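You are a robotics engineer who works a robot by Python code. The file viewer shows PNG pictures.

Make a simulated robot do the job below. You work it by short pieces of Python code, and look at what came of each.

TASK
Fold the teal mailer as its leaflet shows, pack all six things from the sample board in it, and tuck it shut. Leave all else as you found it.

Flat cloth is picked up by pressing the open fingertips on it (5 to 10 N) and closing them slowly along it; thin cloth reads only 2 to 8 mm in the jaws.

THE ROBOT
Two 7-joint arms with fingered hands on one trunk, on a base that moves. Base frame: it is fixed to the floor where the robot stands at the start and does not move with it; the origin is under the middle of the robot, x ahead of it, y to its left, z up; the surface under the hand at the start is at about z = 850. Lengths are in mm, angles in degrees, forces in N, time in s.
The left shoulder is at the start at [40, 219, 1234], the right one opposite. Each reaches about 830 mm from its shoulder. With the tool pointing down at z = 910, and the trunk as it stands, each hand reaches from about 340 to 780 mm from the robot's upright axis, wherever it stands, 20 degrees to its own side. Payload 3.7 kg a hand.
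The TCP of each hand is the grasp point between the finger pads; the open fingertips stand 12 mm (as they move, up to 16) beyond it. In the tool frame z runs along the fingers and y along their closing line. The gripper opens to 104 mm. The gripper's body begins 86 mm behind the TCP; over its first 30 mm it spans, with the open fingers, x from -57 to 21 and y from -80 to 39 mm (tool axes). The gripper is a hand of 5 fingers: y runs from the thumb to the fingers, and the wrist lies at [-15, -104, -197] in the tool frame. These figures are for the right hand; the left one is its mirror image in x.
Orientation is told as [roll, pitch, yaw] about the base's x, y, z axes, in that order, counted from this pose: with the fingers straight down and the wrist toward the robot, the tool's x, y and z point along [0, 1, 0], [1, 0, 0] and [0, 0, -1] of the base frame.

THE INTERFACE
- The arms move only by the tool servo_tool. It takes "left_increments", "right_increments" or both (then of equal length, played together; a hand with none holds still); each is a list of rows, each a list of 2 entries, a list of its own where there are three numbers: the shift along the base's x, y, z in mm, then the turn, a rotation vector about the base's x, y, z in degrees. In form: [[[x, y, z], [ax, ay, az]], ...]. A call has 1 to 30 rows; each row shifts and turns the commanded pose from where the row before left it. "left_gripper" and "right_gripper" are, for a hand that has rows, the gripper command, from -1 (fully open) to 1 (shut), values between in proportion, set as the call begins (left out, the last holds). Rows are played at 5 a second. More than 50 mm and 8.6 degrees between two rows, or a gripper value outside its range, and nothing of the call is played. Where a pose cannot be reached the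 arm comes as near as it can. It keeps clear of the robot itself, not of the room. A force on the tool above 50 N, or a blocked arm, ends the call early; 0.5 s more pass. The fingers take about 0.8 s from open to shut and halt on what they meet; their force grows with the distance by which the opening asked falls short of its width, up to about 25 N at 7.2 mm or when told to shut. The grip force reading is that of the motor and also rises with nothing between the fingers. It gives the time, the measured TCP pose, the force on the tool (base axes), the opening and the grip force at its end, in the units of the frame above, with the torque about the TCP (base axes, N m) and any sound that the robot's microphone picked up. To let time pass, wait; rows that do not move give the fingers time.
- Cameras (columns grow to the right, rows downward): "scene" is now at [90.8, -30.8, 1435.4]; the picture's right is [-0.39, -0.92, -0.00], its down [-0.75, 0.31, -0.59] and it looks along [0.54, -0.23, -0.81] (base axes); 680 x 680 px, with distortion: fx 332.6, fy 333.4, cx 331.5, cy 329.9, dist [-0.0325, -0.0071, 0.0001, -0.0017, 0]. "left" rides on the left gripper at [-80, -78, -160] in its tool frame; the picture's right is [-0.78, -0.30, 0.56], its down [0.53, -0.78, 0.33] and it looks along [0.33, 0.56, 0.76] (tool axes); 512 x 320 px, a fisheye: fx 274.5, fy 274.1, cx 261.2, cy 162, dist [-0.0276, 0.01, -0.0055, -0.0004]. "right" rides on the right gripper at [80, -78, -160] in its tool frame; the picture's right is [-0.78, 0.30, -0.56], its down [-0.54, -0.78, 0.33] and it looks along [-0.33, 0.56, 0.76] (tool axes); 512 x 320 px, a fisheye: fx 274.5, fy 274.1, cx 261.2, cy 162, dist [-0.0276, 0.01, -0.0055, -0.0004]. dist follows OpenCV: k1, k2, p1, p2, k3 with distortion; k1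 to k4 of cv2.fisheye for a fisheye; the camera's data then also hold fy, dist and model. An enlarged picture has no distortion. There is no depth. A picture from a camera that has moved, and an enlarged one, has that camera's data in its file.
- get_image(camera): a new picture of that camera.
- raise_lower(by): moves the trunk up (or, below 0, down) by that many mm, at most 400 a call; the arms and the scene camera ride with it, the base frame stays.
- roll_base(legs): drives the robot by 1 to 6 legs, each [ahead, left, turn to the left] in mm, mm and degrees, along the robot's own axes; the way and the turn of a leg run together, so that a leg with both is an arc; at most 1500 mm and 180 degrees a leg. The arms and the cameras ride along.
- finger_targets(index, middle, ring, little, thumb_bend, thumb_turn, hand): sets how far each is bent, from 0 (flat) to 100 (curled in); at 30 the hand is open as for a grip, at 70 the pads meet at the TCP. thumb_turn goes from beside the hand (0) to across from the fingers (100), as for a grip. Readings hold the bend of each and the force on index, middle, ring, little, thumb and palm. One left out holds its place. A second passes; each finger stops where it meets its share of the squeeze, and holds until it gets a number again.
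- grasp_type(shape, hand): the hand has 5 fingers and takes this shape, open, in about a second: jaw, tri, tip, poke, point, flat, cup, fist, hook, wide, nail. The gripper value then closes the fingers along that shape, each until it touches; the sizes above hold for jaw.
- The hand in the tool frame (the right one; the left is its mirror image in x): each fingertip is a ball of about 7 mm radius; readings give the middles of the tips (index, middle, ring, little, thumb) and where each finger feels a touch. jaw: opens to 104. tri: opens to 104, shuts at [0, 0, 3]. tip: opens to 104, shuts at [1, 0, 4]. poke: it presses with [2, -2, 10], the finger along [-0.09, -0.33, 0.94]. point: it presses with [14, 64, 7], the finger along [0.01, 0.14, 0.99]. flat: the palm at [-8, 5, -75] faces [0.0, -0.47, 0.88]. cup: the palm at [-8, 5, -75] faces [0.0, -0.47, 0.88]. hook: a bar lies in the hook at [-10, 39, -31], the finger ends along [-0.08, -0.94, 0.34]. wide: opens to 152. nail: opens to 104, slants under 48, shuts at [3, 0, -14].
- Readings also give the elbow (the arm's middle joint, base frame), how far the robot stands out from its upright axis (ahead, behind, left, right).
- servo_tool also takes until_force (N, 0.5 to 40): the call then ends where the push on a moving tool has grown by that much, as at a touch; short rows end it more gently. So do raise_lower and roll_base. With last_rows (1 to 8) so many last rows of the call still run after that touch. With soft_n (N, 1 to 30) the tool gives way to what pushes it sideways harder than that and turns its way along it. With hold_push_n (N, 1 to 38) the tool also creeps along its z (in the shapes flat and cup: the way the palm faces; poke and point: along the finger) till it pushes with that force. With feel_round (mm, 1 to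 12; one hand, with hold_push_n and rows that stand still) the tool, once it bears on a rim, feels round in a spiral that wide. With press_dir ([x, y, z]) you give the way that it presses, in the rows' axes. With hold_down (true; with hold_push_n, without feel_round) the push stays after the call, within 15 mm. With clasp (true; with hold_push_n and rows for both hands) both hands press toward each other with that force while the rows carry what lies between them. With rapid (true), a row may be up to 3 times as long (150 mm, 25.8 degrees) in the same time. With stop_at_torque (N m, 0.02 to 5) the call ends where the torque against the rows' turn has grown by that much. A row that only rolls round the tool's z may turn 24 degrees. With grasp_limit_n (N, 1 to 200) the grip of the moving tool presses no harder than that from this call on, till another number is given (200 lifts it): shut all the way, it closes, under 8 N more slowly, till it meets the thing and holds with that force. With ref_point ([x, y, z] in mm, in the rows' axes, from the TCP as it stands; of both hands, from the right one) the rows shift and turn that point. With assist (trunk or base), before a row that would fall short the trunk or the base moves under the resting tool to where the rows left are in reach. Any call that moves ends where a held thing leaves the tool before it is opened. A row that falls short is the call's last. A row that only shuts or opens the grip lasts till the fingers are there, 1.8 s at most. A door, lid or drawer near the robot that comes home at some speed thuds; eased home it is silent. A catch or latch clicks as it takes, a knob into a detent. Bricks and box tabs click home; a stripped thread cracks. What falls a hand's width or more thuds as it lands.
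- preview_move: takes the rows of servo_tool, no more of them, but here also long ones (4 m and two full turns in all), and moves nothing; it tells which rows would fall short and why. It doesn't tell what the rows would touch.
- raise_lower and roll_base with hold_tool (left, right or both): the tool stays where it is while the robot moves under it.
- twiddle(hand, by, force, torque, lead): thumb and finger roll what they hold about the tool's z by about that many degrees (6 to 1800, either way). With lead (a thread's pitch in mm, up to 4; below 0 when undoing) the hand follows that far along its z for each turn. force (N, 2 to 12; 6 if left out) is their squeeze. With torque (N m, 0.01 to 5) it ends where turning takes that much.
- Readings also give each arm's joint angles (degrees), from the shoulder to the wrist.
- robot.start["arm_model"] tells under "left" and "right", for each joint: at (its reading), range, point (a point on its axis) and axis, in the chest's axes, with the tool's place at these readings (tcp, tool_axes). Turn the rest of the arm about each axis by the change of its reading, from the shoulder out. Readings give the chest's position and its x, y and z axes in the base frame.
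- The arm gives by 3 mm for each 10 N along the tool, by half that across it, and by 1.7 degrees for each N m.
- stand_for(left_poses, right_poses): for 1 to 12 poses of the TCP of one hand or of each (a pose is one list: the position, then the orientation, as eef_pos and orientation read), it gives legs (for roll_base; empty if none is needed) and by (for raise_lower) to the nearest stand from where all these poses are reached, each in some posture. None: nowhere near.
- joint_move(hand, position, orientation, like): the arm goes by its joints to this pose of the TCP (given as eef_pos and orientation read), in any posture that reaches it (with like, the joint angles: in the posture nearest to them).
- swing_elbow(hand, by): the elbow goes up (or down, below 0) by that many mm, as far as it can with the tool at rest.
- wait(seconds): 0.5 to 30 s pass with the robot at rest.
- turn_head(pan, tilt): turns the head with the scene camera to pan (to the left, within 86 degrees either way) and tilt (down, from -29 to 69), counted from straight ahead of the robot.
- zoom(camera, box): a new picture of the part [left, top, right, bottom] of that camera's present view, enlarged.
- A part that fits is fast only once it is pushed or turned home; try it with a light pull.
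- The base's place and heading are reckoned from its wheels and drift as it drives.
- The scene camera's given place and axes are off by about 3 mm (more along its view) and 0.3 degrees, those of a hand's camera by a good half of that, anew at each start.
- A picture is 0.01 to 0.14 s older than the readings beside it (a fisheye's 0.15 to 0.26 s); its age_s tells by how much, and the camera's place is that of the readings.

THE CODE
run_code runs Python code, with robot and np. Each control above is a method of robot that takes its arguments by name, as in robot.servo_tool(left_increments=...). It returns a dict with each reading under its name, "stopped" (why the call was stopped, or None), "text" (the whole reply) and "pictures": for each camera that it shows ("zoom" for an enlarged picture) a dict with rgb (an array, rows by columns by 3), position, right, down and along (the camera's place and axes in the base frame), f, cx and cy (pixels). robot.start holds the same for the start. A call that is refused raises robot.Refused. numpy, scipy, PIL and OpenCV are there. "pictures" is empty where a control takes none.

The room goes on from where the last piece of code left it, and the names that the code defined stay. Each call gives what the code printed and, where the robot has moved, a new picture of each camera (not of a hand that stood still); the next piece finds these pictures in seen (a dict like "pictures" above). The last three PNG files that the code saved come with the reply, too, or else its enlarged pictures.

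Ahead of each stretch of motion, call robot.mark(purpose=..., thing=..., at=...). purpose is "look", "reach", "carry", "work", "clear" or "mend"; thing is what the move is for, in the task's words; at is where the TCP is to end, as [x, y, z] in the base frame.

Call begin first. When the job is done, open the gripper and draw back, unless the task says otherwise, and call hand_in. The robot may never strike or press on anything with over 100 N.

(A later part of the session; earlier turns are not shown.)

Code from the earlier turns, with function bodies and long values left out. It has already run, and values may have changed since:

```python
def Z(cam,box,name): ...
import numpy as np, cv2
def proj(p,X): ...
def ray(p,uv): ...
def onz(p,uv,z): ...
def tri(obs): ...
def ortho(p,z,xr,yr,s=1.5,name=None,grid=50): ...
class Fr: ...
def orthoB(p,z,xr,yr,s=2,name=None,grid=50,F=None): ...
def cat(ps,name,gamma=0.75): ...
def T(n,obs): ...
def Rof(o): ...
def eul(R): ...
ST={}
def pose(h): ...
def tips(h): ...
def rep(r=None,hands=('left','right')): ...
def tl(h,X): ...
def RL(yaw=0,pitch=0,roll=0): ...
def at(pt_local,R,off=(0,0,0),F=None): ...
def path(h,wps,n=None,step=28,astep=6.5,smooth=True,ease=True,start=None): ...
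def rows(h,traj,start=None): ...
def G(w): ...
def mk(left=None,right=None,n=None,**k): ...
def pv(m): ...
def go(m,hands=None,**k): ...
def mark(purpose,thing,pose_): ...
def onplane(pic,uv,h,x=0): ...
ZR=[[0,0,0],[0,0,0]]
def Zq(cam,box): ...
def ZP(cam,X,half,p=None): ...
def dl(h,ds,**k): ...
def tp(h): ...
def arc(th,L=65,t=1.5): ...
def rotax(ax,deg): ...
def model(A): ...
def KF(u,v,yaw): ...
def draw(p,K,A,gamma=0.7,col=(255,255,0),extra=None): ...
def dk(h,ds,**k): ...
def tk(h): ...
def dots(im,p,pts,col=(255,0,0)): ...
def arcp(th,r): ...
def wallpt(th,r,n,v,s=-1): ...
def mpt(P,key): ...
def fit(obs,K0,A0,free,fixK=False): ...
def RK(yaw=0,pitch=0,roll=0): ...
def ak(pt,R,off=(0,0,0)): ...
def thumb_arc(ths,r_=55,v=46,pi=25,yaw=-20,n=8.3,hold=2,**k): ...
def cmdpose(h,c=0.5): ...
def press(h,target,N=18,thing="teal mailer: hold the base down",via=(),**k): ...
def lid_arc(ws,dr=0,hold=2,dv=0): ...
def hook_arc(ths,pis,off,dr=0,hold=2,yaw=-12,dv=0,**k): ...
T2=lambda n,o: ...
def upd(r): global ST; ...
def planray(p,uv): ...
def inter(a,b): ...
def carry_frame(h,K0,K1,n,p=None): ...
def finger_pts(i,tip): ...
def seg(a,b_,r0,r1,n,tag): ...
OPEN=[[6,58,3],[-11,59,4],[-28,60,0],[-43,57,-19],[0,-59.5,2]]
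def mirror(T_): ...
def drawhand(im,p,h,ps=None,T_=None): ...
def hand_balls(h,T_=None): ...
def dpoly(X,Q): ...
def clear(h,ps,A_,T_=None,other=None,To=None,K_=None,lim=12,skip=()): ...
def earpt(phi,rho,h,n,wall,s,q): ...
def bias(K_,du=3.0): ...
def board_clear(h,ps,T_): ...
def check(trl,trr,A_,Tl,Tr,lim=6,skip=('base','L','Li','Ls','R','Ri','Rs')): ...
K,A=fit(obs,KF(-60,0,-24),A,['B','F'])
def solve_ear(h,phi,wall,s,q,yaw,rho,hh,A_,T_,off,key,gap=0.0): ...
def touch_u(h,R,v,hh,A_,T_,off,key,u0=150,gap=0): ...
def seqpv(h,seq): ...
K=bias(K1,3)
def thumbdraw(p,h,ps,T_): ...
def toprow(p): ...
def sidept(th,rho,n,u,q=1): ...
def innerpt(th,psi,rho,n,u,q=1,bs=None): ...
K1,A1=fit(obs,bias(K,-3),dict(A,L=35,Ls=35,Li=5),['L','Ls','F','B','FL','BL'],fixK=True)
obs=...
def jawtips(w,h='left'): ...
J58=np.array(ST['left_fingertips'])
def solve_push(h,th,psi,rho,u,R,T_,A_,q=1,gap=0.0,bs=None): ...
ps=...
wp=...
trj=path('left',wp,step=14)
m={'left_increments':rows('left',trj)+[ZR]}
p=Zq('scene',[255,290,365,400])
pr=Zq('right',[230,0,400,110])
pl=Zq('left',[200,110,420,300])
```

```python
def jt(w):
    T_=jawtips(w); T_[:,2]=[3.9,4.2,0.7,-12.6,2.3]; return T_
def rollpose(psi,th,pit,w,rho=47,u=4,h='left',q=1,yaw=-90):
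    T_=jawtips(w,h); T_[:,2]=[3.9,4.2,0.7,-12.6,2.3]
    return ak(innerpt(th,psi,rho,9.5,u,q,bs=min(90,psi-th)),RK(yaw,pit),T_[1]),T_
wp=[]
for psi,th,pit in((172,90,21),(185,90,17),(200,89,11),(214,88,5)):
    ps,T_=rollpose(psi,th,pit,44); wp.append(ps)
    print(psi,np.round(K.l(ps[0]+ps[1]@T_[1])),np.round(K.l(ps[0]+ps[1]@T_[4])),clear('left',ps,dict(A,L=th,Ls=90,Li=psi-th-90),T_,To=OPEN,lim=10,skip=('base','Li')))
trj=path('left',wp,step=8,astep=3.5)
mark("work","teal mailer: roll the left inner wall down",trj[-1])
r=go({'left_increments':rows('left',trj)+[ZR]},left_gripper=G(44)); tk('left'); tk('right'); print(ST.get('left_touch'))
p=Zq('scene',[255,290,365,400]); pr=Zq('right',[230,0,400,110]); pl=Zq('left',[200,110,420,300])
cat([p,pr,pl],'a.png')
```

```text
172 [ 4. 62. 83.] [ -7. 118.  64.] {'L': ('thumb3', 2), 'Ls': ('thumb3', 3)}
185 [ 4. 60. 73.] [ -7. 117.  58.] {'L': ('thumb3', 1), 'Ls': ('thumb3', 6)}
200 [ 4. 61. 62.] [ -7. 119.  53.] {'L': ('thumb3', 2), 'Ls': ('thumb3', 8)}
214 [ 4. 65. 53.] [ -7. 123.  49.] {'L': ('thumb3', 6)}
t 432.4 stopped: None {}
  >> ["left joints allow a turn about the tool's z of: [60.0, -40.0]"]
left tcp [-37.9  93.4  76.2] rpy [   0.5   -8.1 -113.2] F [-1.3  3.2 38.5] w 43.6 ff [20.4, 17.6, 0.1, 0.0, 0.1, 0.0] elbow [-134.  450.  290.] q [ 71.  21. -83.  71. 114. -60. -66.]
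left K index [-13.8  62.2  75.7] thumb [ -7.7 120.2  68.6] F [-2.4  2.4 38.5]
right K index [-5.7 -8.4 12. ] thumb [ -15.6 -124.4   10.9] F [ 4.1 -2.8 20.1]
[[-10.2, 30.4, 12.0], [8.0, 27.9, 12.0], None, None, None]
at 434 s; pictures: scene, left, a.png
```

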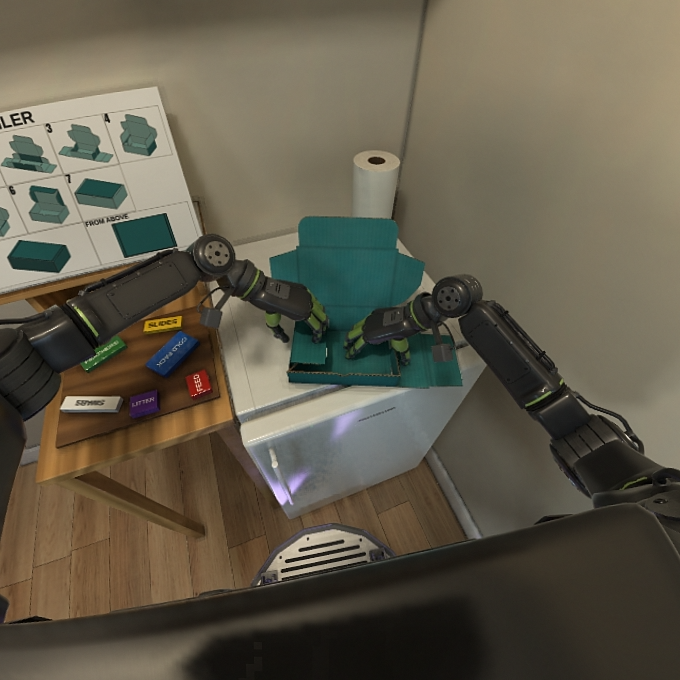

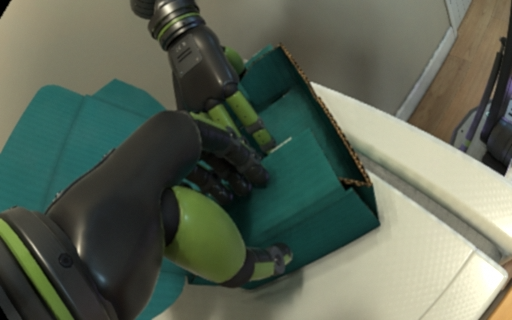

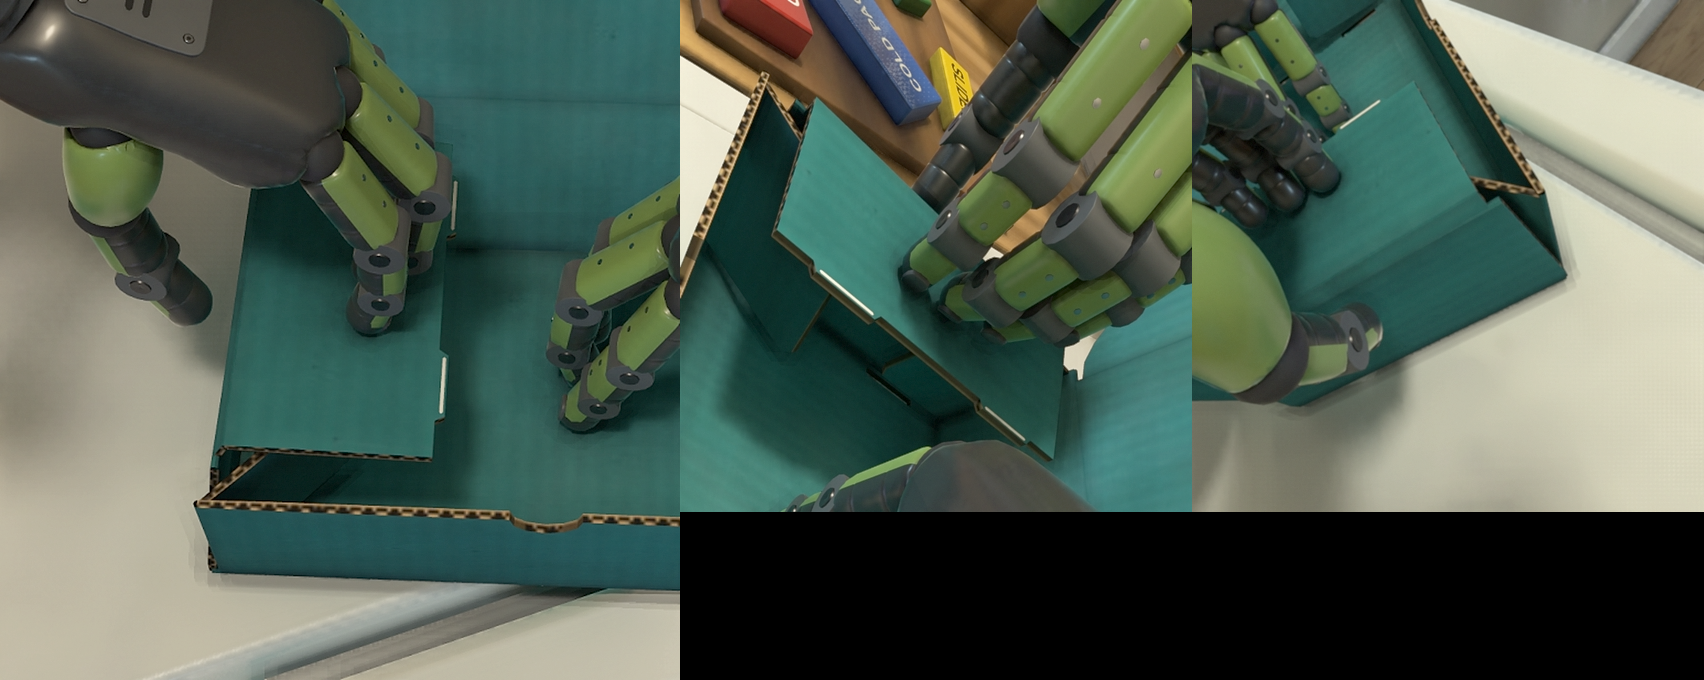

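```python
pj,prj=p,pr
mark("mend","teal mailer: ease off the jammed left inner wall",pose('left')[0]+np.array([0,0,4.]))
r=dk('left',[[0,1,10],[0,1,10],[0,1,6],[0,0,0],[0,0,0]]); tk('left')
obs=[(pj,(432,459),('Li',1)),(pj,(212,469),('L',1)),(pj,(219,449),('Li',0)),(pj,(211,570),('L',0)),(pj,(197,503),('F',2)),(prj,(775-680,233),('Li',1)),(prj,(1055-680,457),('Li',10)),(prj,(795-680,350),('FL',2)),(prj,(882-680,372),('BL',2)),(prj,(1070-680,371),('B',2)),(prj,(765-680,74),('F',2))]
K1,A1=fit(obs,K,dict(A,L=92,Ls=60,Li=30,FL=125,BL=110),['L','Ls','Li','F','B','FL','BL'],fixK=False)
K1,A1=fit([(prj,(820-680,343),('FL',2)),(prj,(870-680,265),('FL',3)),(prj,(885-680,365),('BL',2))],K1,dict(A1,F=81,B=74),['FL','BL'],fixK=True)
p=Zq('scene',[255,290,365,400]); pr=Zq('right',[230,0,400,110]); pl=Zq('left',[200,110,420,300])
cat([p,pr,pl],'a.png')
```

```text
t 436.3 stopped: None {}
  >> ["left joints allow a turn about the tool's z of: [80.0, -220.0]"]
left tcp [-35.4  98.3  81.1] rpy [ 1.00e-01 -5.40e+00 -1.13e+02] F [-0.4 -0.8  5. ] w 43.7 ff [0.0, 4.7, 0.0, 0.0, 0.0, 0.0] elbow [-130.  452.  298.] q [ 73.  22. -84.  73. 112. -61. -63.]
left K index [-13.3  66.5  80.3] thumb [ -7.5 126.1  74.9] F [-0.1 -0.9  5. ]
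K [-67.1   8.9 -22.8] {'L': 95.2, 'Ls': 32.2, 'Li': 57.5, 'F': 79.3, 'B': 71.0, 'FL': 128.7, 'BL': 117.4} res [2.  1.5 2.2 0.8 1.6 2.4 1.9 0.3 0.4 0.5 1.5]
K [-67.1   8.9 -22.8] {'FL': 115.8, 'BL': 114.7} res [2.  1.7 4.1]
at 438 s; pictures: scene, left, a.png
```

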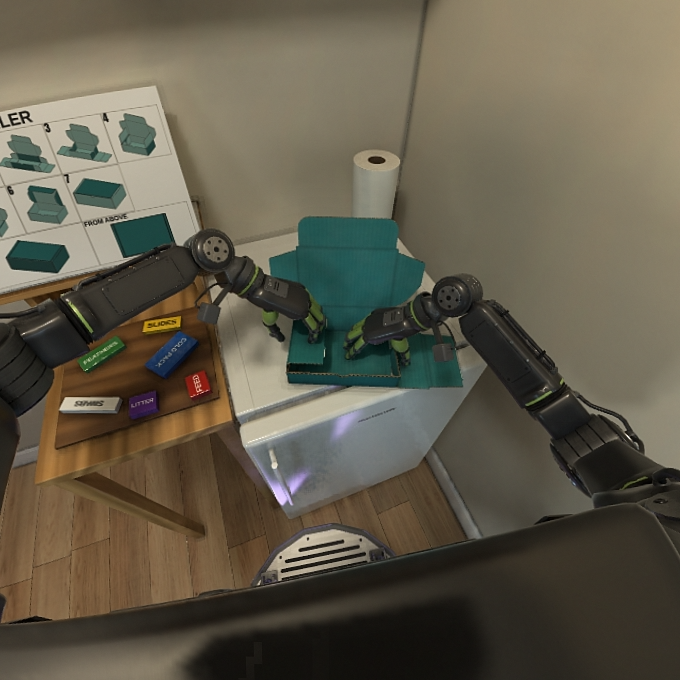

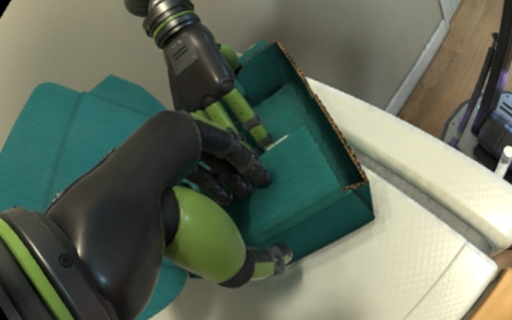

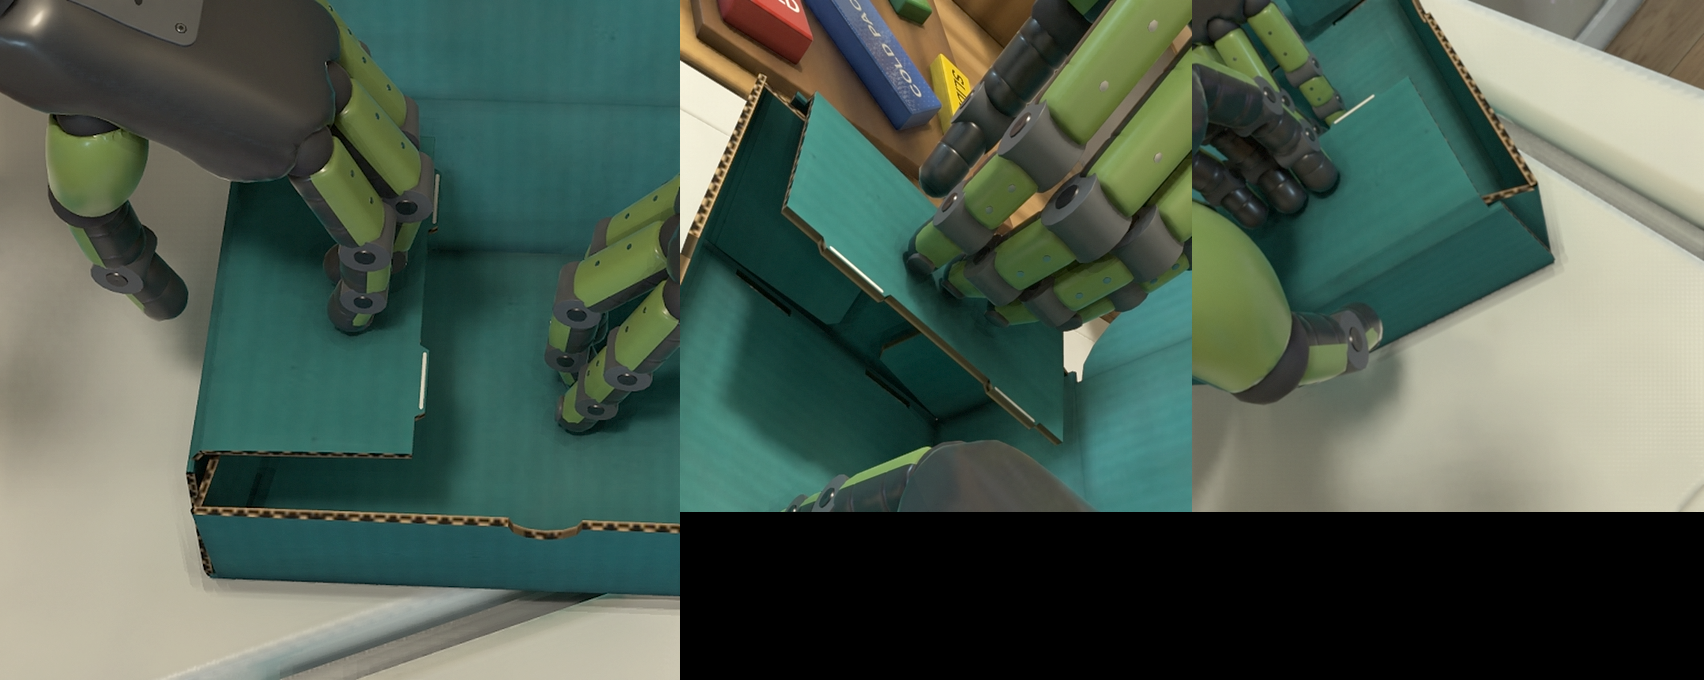

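```python
obs=[(p,(412,456),('Li',1)),(p,(190,471),('L',1)),(p,(200,455),('Li',0)),(p,(209,574),('L',0)),(p,(194,511),('F',2)),(pr,(785-680,210),('Li',1)),(pr,(1062-680,440),('Li',10)),(pr,(835-680,326),('FL',2)),(pr,(882-680,350),('BL',2)),(pr,(1070-680,373),('B',2)),(pr,(762-680,76),('F',2))]
K1,A1=fit(obs,K,dict(A,L=88,Ls=40,Li=50,FL=100,BL=108),['L','Ls','Li','F','B','FL','BL'],fixK=False)
cat([draw(p,K1,A1),draw(pr,K1,A1)],'a.png',1); print(np.round(K.l(tips('left')),1))
```

```text
K [-64.4   9.  -22. ] {'L': 89.3, 'Ls': 60.8, 'Li': 28.7, 'F': 78.9, 'B': 68.9, 'FL': 101.3, 'BL': 108.1} res [3.8 2.2 2.2 0.3 2.6 2.2 1.4 2.8 0.1 1.4 2.9]
[[-13.3  66.5  80.3]
 [  4.3  64.3  79.4]
 [ 20.7  67.2  83. ]
 [ 35.7  65.   96.2]
 [ -7.5 126.1  74.9]]
at 438 s; pictures: a.png
```

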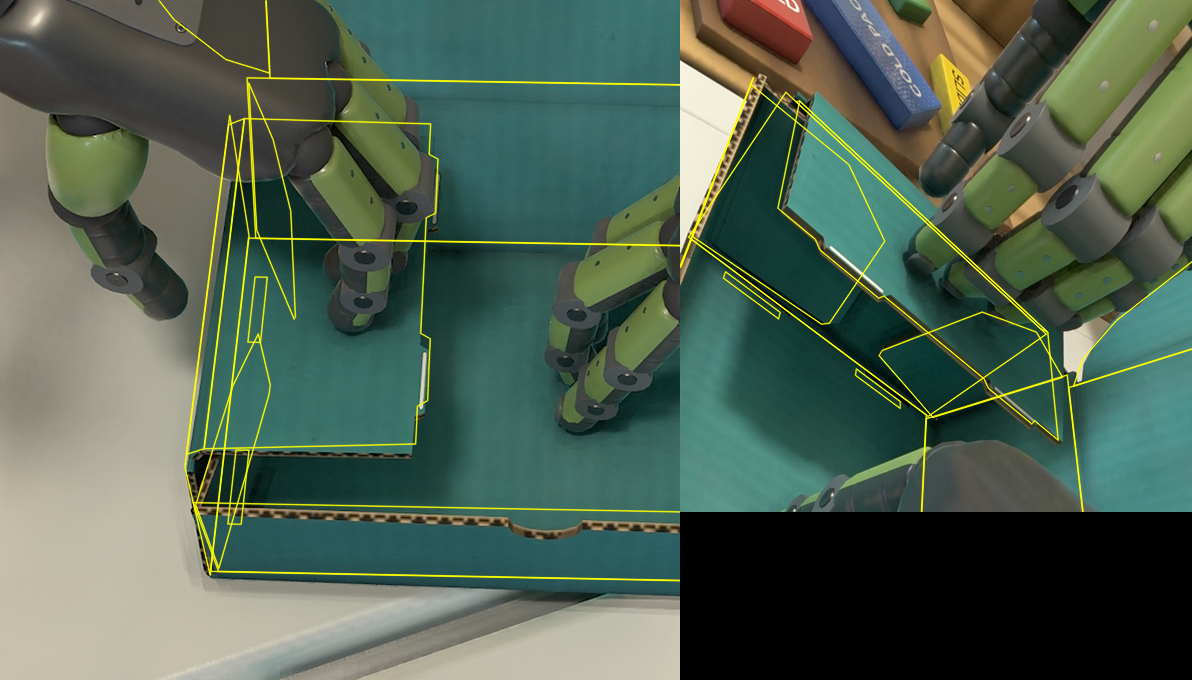

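```python
mark("mend","teal mailer: drag the left ears back square",pose('left')[0]+K.R@np.array([0,14,4.]))
r=dk('left',[[0,2,0.5]]*7+[[0,0,0]]*2,hold_push_n=7); print(np.round(tk('left'),1)[1])
p=Zq('scene',[255,290,365,400]); pr=Zq('right',[230,0,400,110]); pl=Zq('left',[200,110,420,300])
cat([p,pr,pl],'a.png',0.6)
```

```text
t 441.1 stopped: None {}
  >> ["left joints allow a turn about the tool's z of: [100.0, -220.0]"]
left tcp [-32.3 110.3  82.7] rpy [ 1.000e-01 -5.800e+00 -1.132e+02] F [-1.7 -1.   7.8] w 43.6 ff [0.2, 7.6, 0.0, 0.0, 0.1, 0.0] elbow [-134.  459.  297.] q [ 72.  23. -83.  73. 112. -62. -64.]
left K index [-15.2  78.8  82.1] thumb [ -9.1 138.3  76.3] F [-1.2 -1.6  7.8]
[ 2.4 78.8 81.9]
at 443 s; pictures: scene, left, a.png
```

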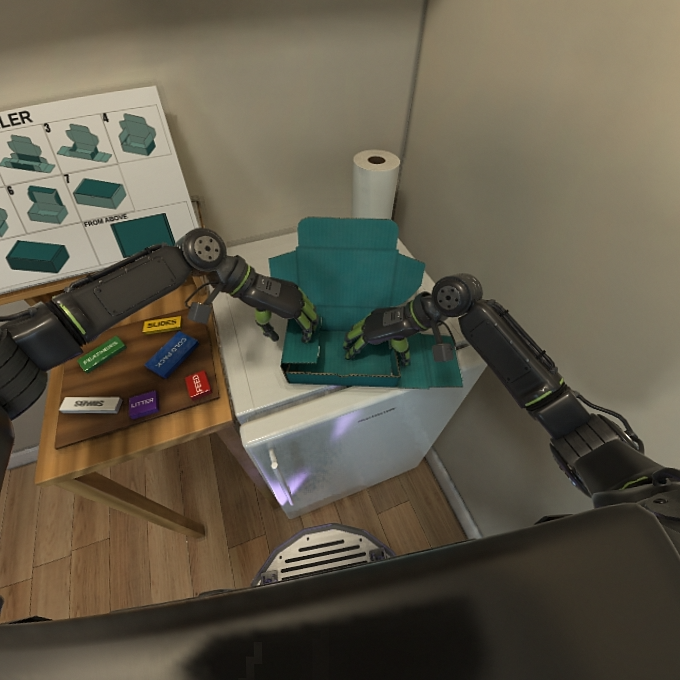

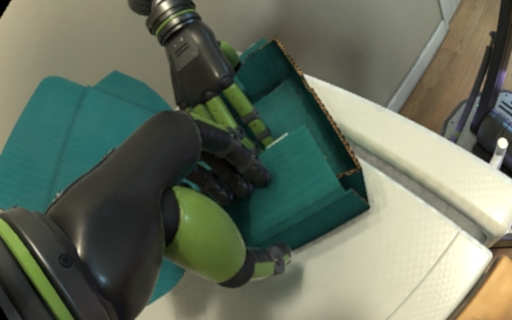

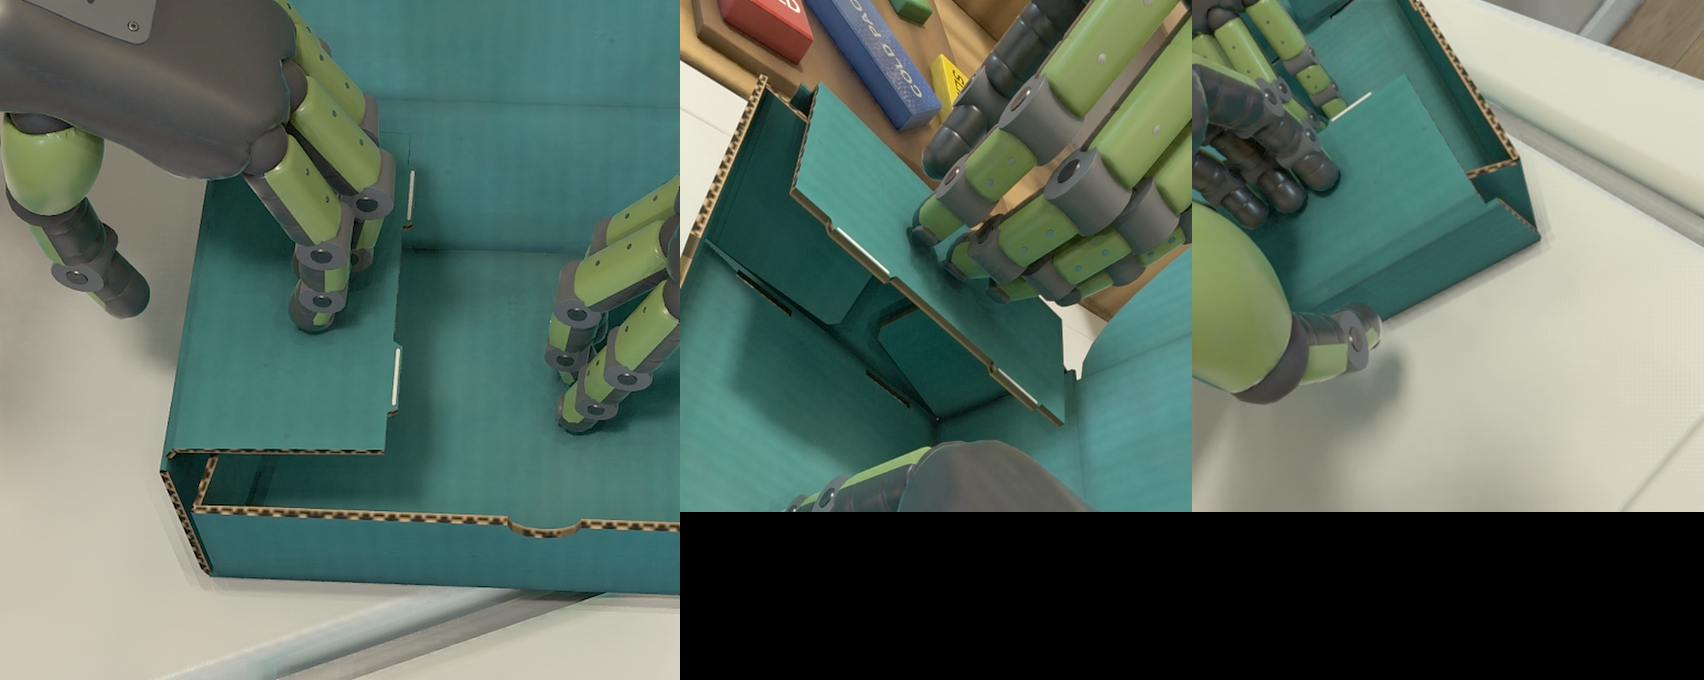

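```python
r=dk('left',[[0,2,0.7]]*5+[[0,0,0]]*2,hold_push_n=7); print(np.round(tk('left'),1)[1])
p=Zq('scene',[255,290,365,400]); pr=Zq('right',[230,0,400,110]); pl=Zq('left',[200,110,420,300])
cat([p,pr,pl],'a.png',0.6)
for b,e in((71,108),(71,97),(71,88),(71,80)): print(b,e,np.round(proj(pr,K.w(model(dict(B=b,BL=e))['BL'][2]))))
```

```text
t 446.6 stopped: None {}
  >> ["left joints allow a turn about the tool's z of: [100.0, -220.0]"]
left tcp [-27.7 119.9  81.3] rpy [   0.    -5.6 -113.1] F [ 0.3 -0.5  6.7] w 43.5 ff [6.3, 0.0, 0.0, 0.0, 0.0, 0.0] elbow [-132.  468.  298.] q [ 72.  24. -82.  72. 112. -63. -65.]
left K index [-14.3  88.1  80.2] thumb [ -8.7 148.9  75. ] F [ 0.4 -0.3  6.7]
[ 2.6 92.  81.1]
71 108 [200. 351.]
71 97 [199. 328.]
71 88 [201. 312.]
71 80 [204. 300.]
at 448 s; pictures: scene, left, a.png
```

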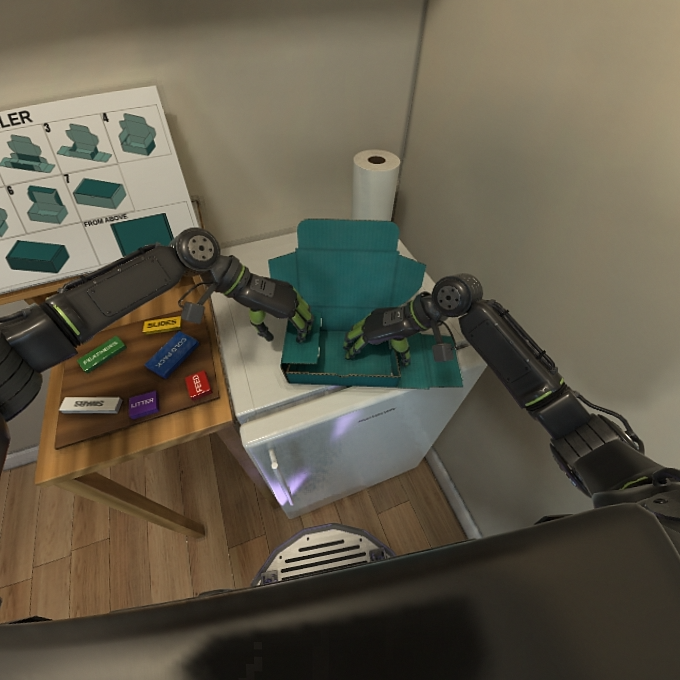

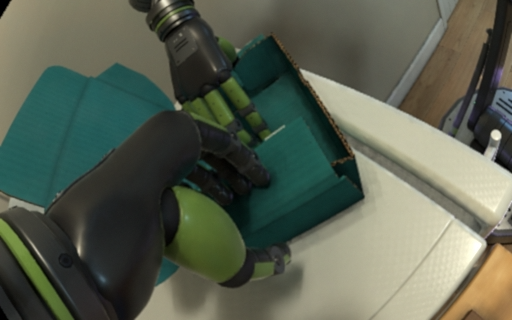

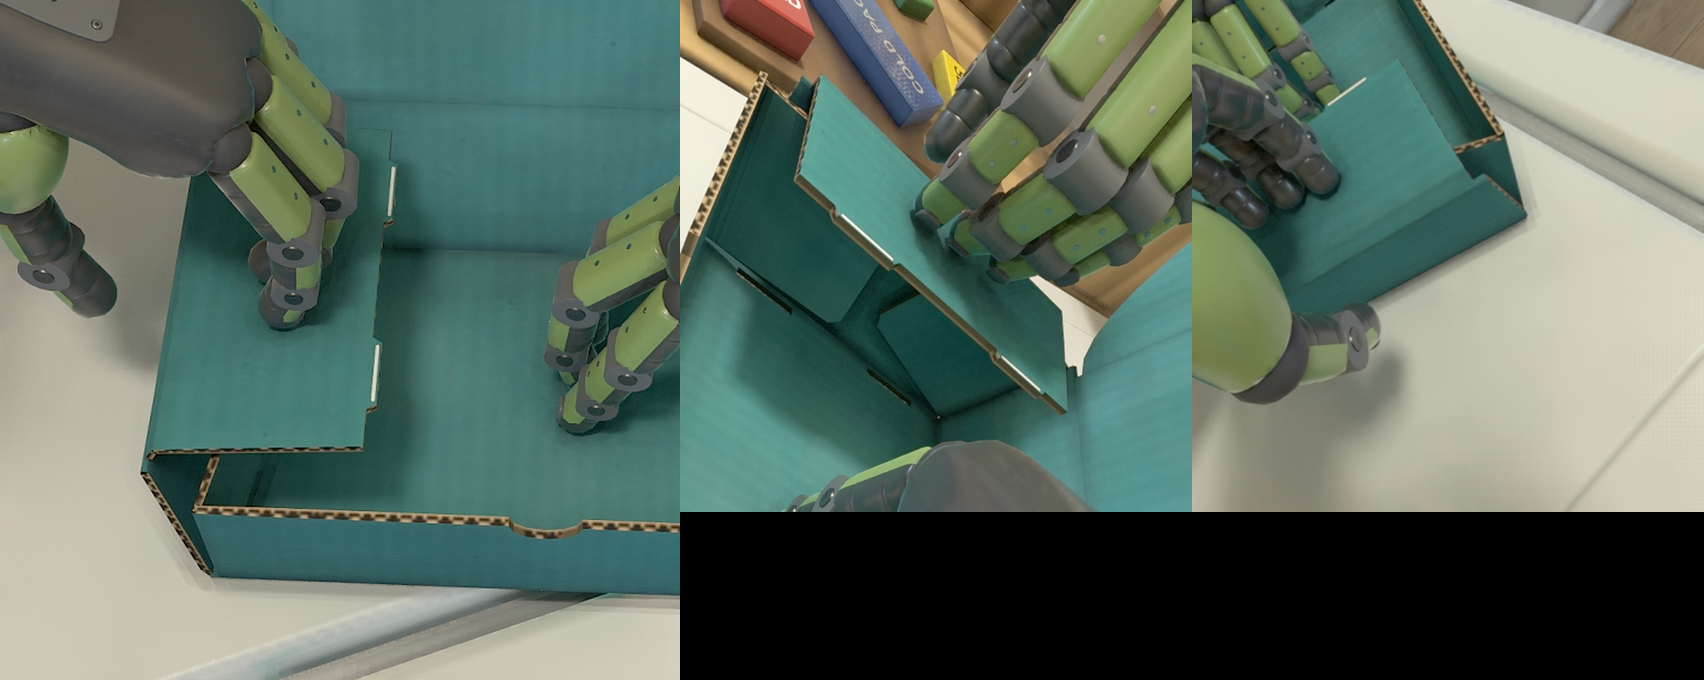

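```python
T38=jt(38); IXp=T38[0]
def fp(v,w,pit,T_=T38,u=-13): return ak([u,v,w],RK(-90,pit),T_[0])
st=cmdpose('left',0.45)
wp=[fp(87,90,10),fp(84,97,16),fp(79,97,21),fp(74,90,22)]
trj=path('left',wp,step=7,astep=3,start=st)
mark("work","teal mailer: roll the left inner wall down",fp(72,62,12))
r=go({'left_increments':rows('left',trj,start=st)},left_gripper=G(38)); print(np.round(tk('left'),1)[1])
p=Zq('scene',[255,290,365,400]); pr=Zq('right',[230,0,400,110]); pl=Zq('left',[200,110,420,300])
cat([p,pr,pl],'a.png',0.6)
```

```text
t 451.5 stopped: None {}
  >> ["left joints allow a turn about the tool's z of: [100.0, -40.0]"]
left tcp [-32.9 103.9  90.6] rpy [  -0.   -21.1 -112.7] F [1.  1.8 8.8] w 37.7 ff [0.1, 0.0, 0.0, 0.0, 7.9, 0.0] elbow [-150.  474.  261.] q [ 64.  25. -73.  69. 122. -63. -76.]
left K index [-12.8  76.4  96.1] thumb [ -6.4 123.6  79.7] F [0.2 2.1 8.8]
[ 3.9 76.5 96.8]
at 453 s; pictures: scene, left, a.png
```

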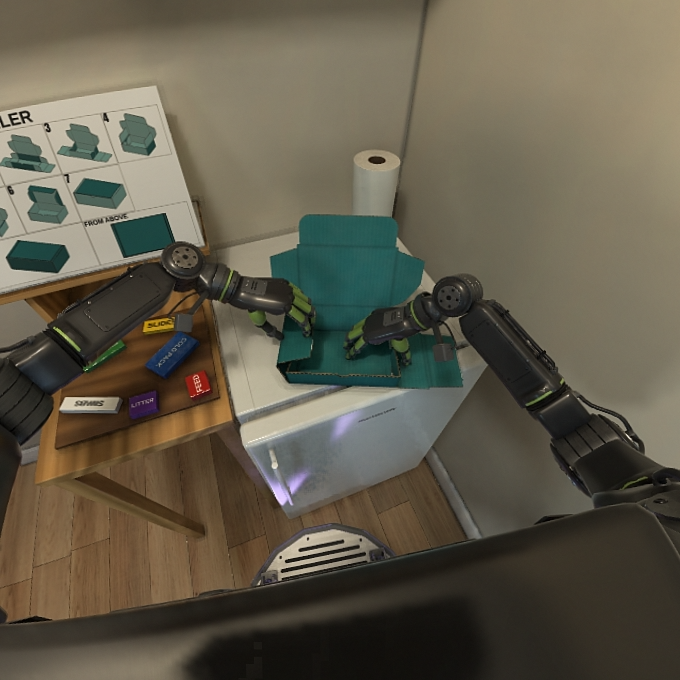

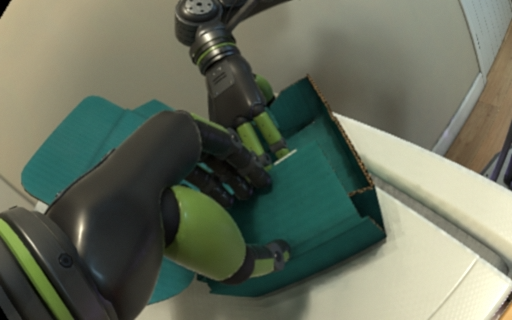

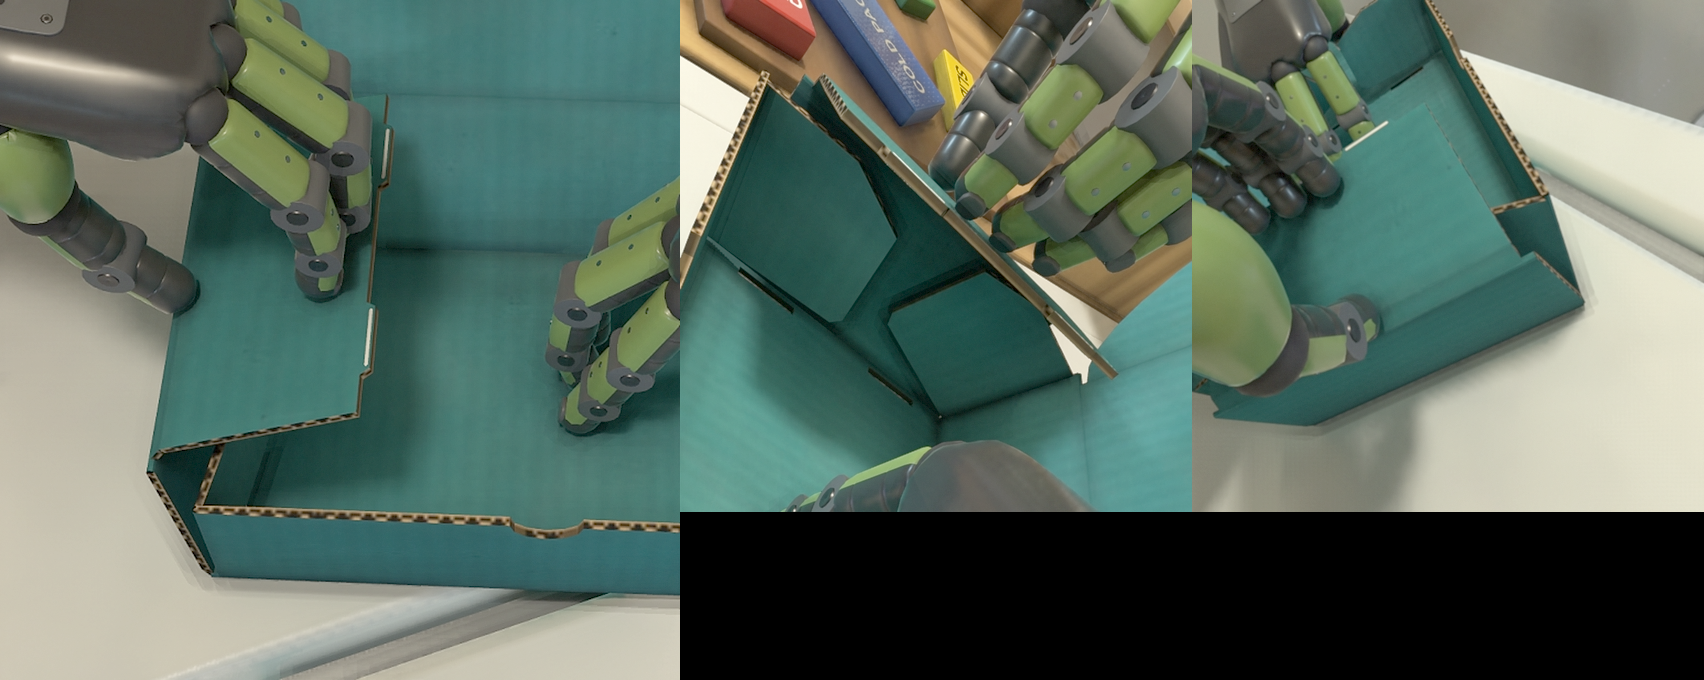

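```python
st=cmdpose('left',0.5)
T58=jt(58)
mark("mend","teal mailer: thumb behind the left outer wall",ak([-7,142,61],RK(-90,30),T58[4]))
a1=ak([-13,79,97],RK(-90,15),T38[0])
r=go({'left_increments':rows('left',path('left',[a1],n=3,start=st),start=st)}); tk('left')
wp=[ak([-13,81,98],RK(-90,14),T58[0]),ak([-13,82,98],RK(-90,22),T58[0]),ak([-13,82,98],RK(-90,31),T58[0])]
trj=[wp[0]]+path('left',wp[1:],n=5,start=wp[0])
r=go({'left_increments':rows('left',trj)},left_gripper=G(58)); tk('left')
p=Zq('scene',[255,290,365,400]); pr=Zq('right',[230,0,400,110]); pl=Zq('left',[200,110,420,300])
cat([p,pr,pl],'a.png',0.6)
```

```text
t 454.9 stopped: stopped in row 3 (left hand): the held thing left the tool; the commanded pose is now the measured one {}
  >> ["left joints allow a turn about the tool's z of: [100.0, -40.0]", 'stopped in row 3 (left hand): the held thing left the tool; the commanded pose is now the measured one']
left tcp [-32.8 103.9  87.3] rpy [  -0.2  -19.  -112.7] F [0.4 0.1 0.8] w 35.2 ff [0.3, 0.0, 0.0, 0.0, 0.2, 0.0] elbow [-147.  471.  266.] q [ 65.  25. -74.  70. 120. -63. -74.]
left K index [-13.1  77.3  91.4] thumb [ -6.3 126.1  76.5] F [0.3 0.2 0.8]
t 457.6 stopped: None {}
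  >> ["left joints allow a turn about the tool's z of: [90.0, -50.0]"]
left tcp [-27.2 117.2  85.6] rpy [   0.4  -30.9 -112.9] F [0.1 0.5 0.4] w 59.5 ff [0.0, 0.5, 0.0, 0.0, 0.0, 0.1] elbow [-161.  480.  238.] q [ 58.  25. -66.  64. 128. -68. -87.]
left K index [-13.2  83.  100.1] thumb [ -6.3 146.2  64.1] F [-0.1  0.5  0.4]
at 459 s; pictures: scene, left, a.png
```

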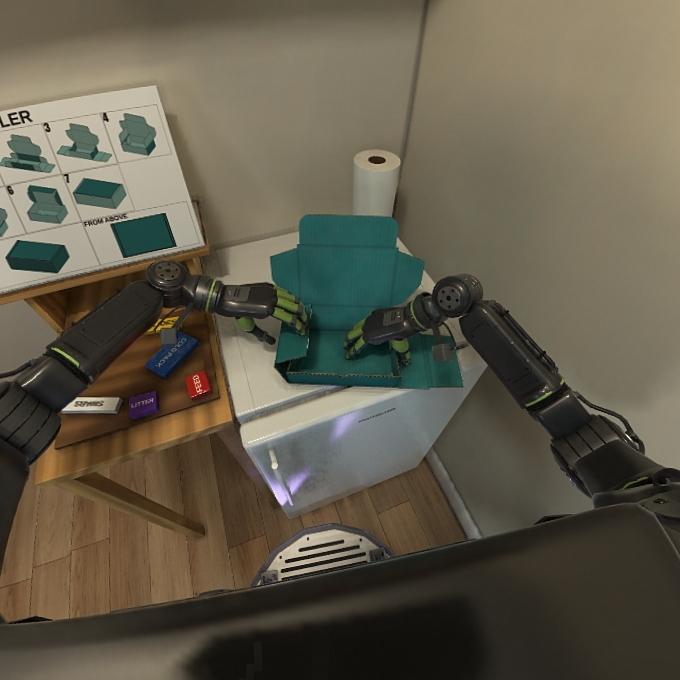

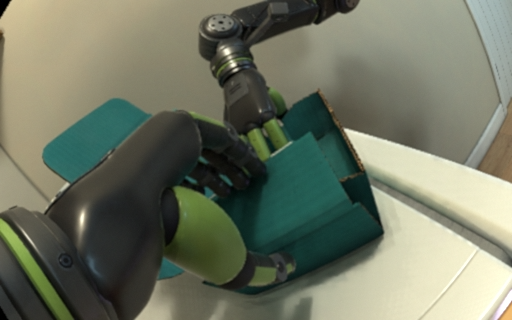

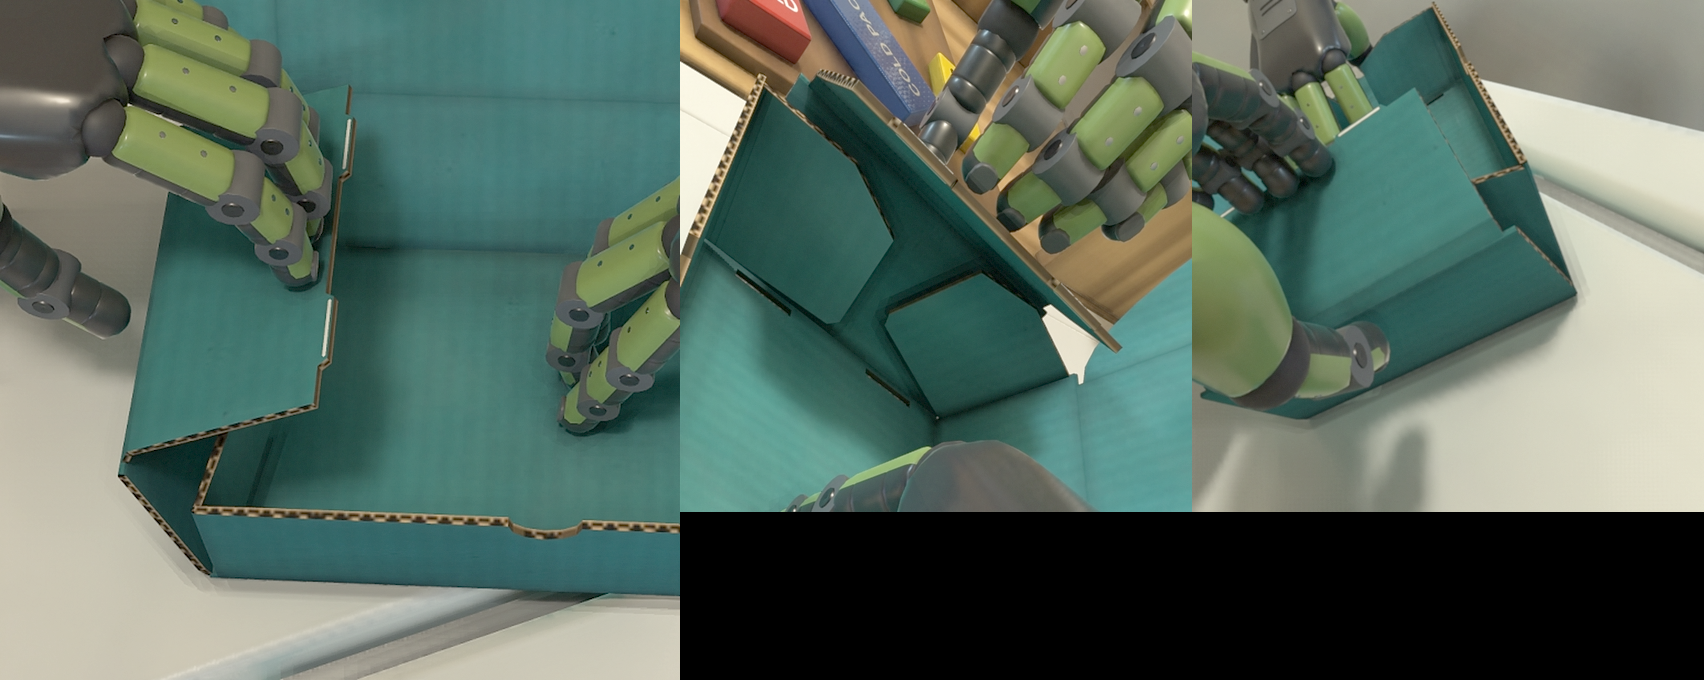

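```python
T46=jt(46)
def tp(v,w,pit,T_=T46,u=-6): return ak([u,v,w],RK(-90,pit),T_[4])
mark("work","teal mailer: roll the left inner wall down",tp(119,50,3))
trj=path('left',[tp(134,62,35),tp(120,61,37)],n=6)
r=go({'left_increments':rows('left',trj)+[ZR]},left_gripper=G(46)); tk('left')
p=Zq('scene',[255,290,365,400]); pr=Zq('right',[230,0,400,110]); pl=Zq('left',[200,110,420,300])
cat([p,pr,pl],'a.png',0.6)
```

```text
t 462.1 stopped: stopped in row 7 (left hand): the held thing left the tool; the commanded pose is now the measured one {}
  >> ["left joints allow a turn about the tool's z of: [60.0, -50.0]", 'stopped in row 7 (left hand): the held thing left the tool; the commanded pose is now the measured one']
left tcp [-35.3  98.2  82.2] rpy [  -0.4  -37.2 -112.8] F [0.3 1.  0. ] w 47.3 ff [0.1, 0.4, 0.0, 0.1, 0.0, 0.0] elbow [-166.  461.  225.] q [ 56.  22. -64.  59. 133. -69. -91.]
left K index [-13.   69.3  97.7] thumb [ -6.3 121.5  59.1] F [-0.2  1.1  0. ]
at 464 s; pictures: scene, left, a.png
```

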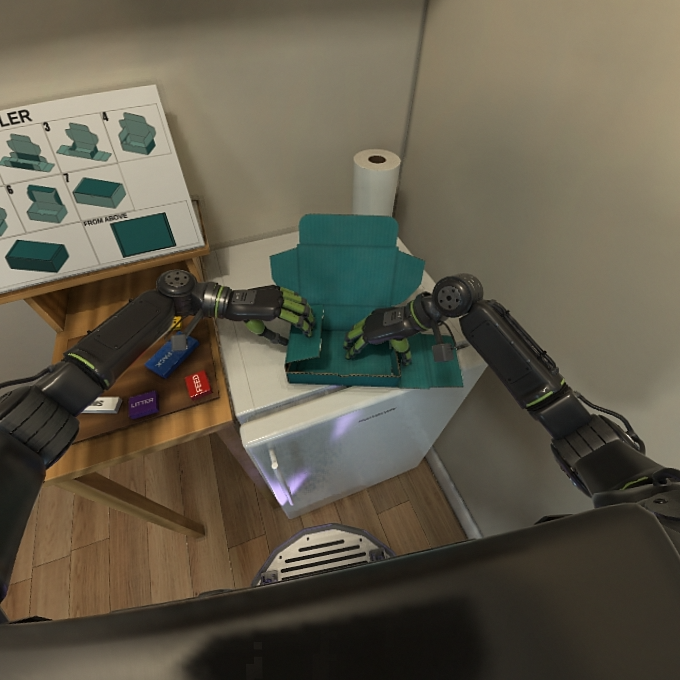

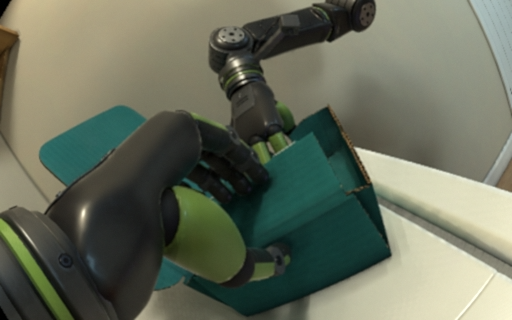

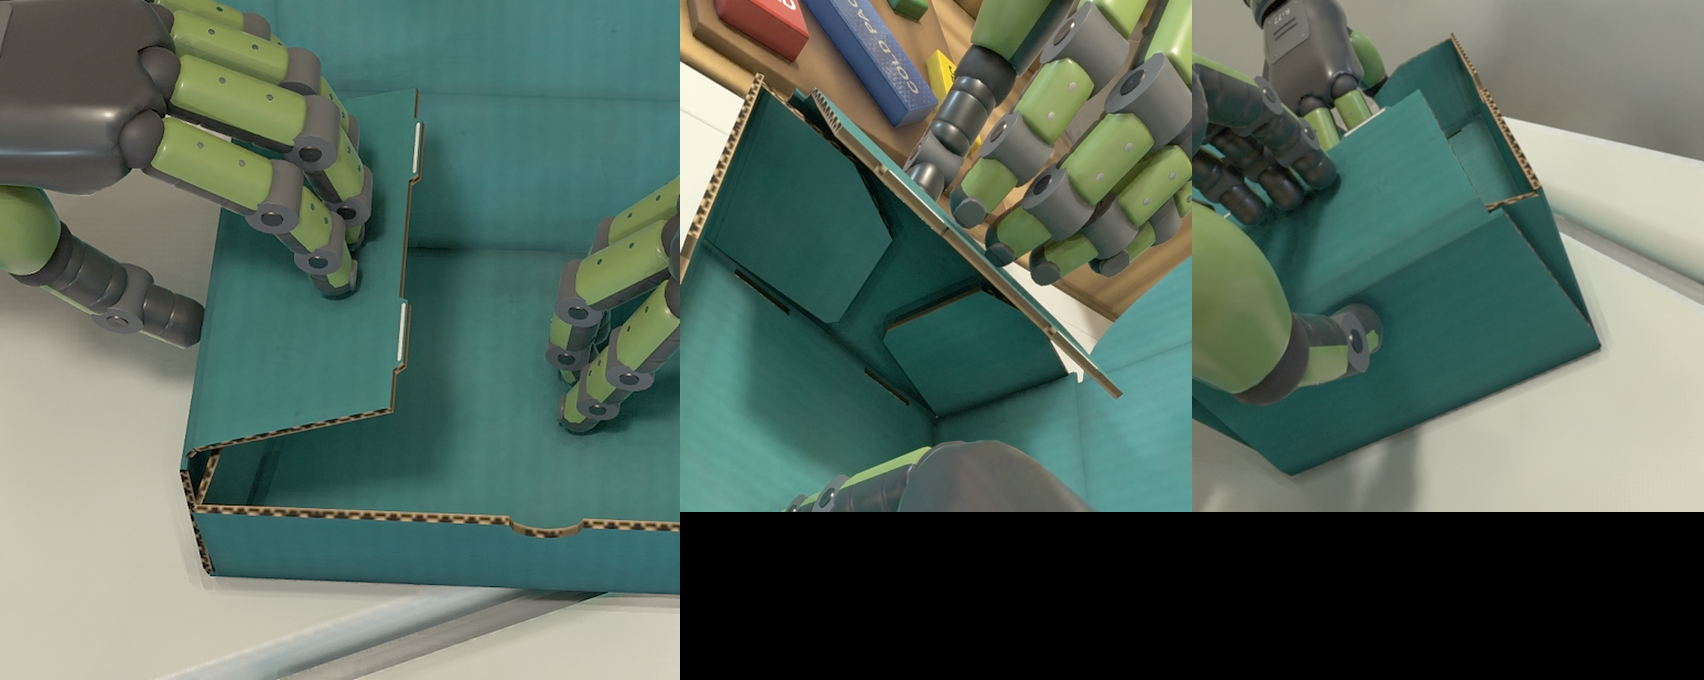

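```python
for s in (3,25,3):
    r=robot.wait(seconds=s); upd(r); print(r['time'],np.round(np.array(r['left_force'])@K.R,2),r['left_finger forces'],[ (k,v) for k,v in r.items() if 'mean' in k])
pz=Zq('scene',[290,195,410,315]); print(toprow(pz))
```

```text
468.8 [0.51 0.52 0.3 ] [0.0, 0.0, 0.1, 0.1, 1.1, 0.0] [('left_mean force', [0.6, 0.88, 0.14]), ('right_mean force', [-1.08, -0.67, 19.47])]
494.1 [ 0.26  0.96 -0.2 ] [0.0, 0.0, 0.0, 0.1, 1.0, 0.0] [('left_mean force', [0.49, 0.86, 0.02]), ('right_mean force', [-0.9, -1.3, 19.46])]
497.4 [1.04 0.6  0.9 ] [0.0, 0.0, 0.1, 0.0, 1.2, 0.0] [('left_mean force', [0.48, 0.86, 0.17]), ('right_mean force', [-0.31, -1.65, 19.19])]
117.2125
at 498 s; pictures: scene, 516_zoom.png
```

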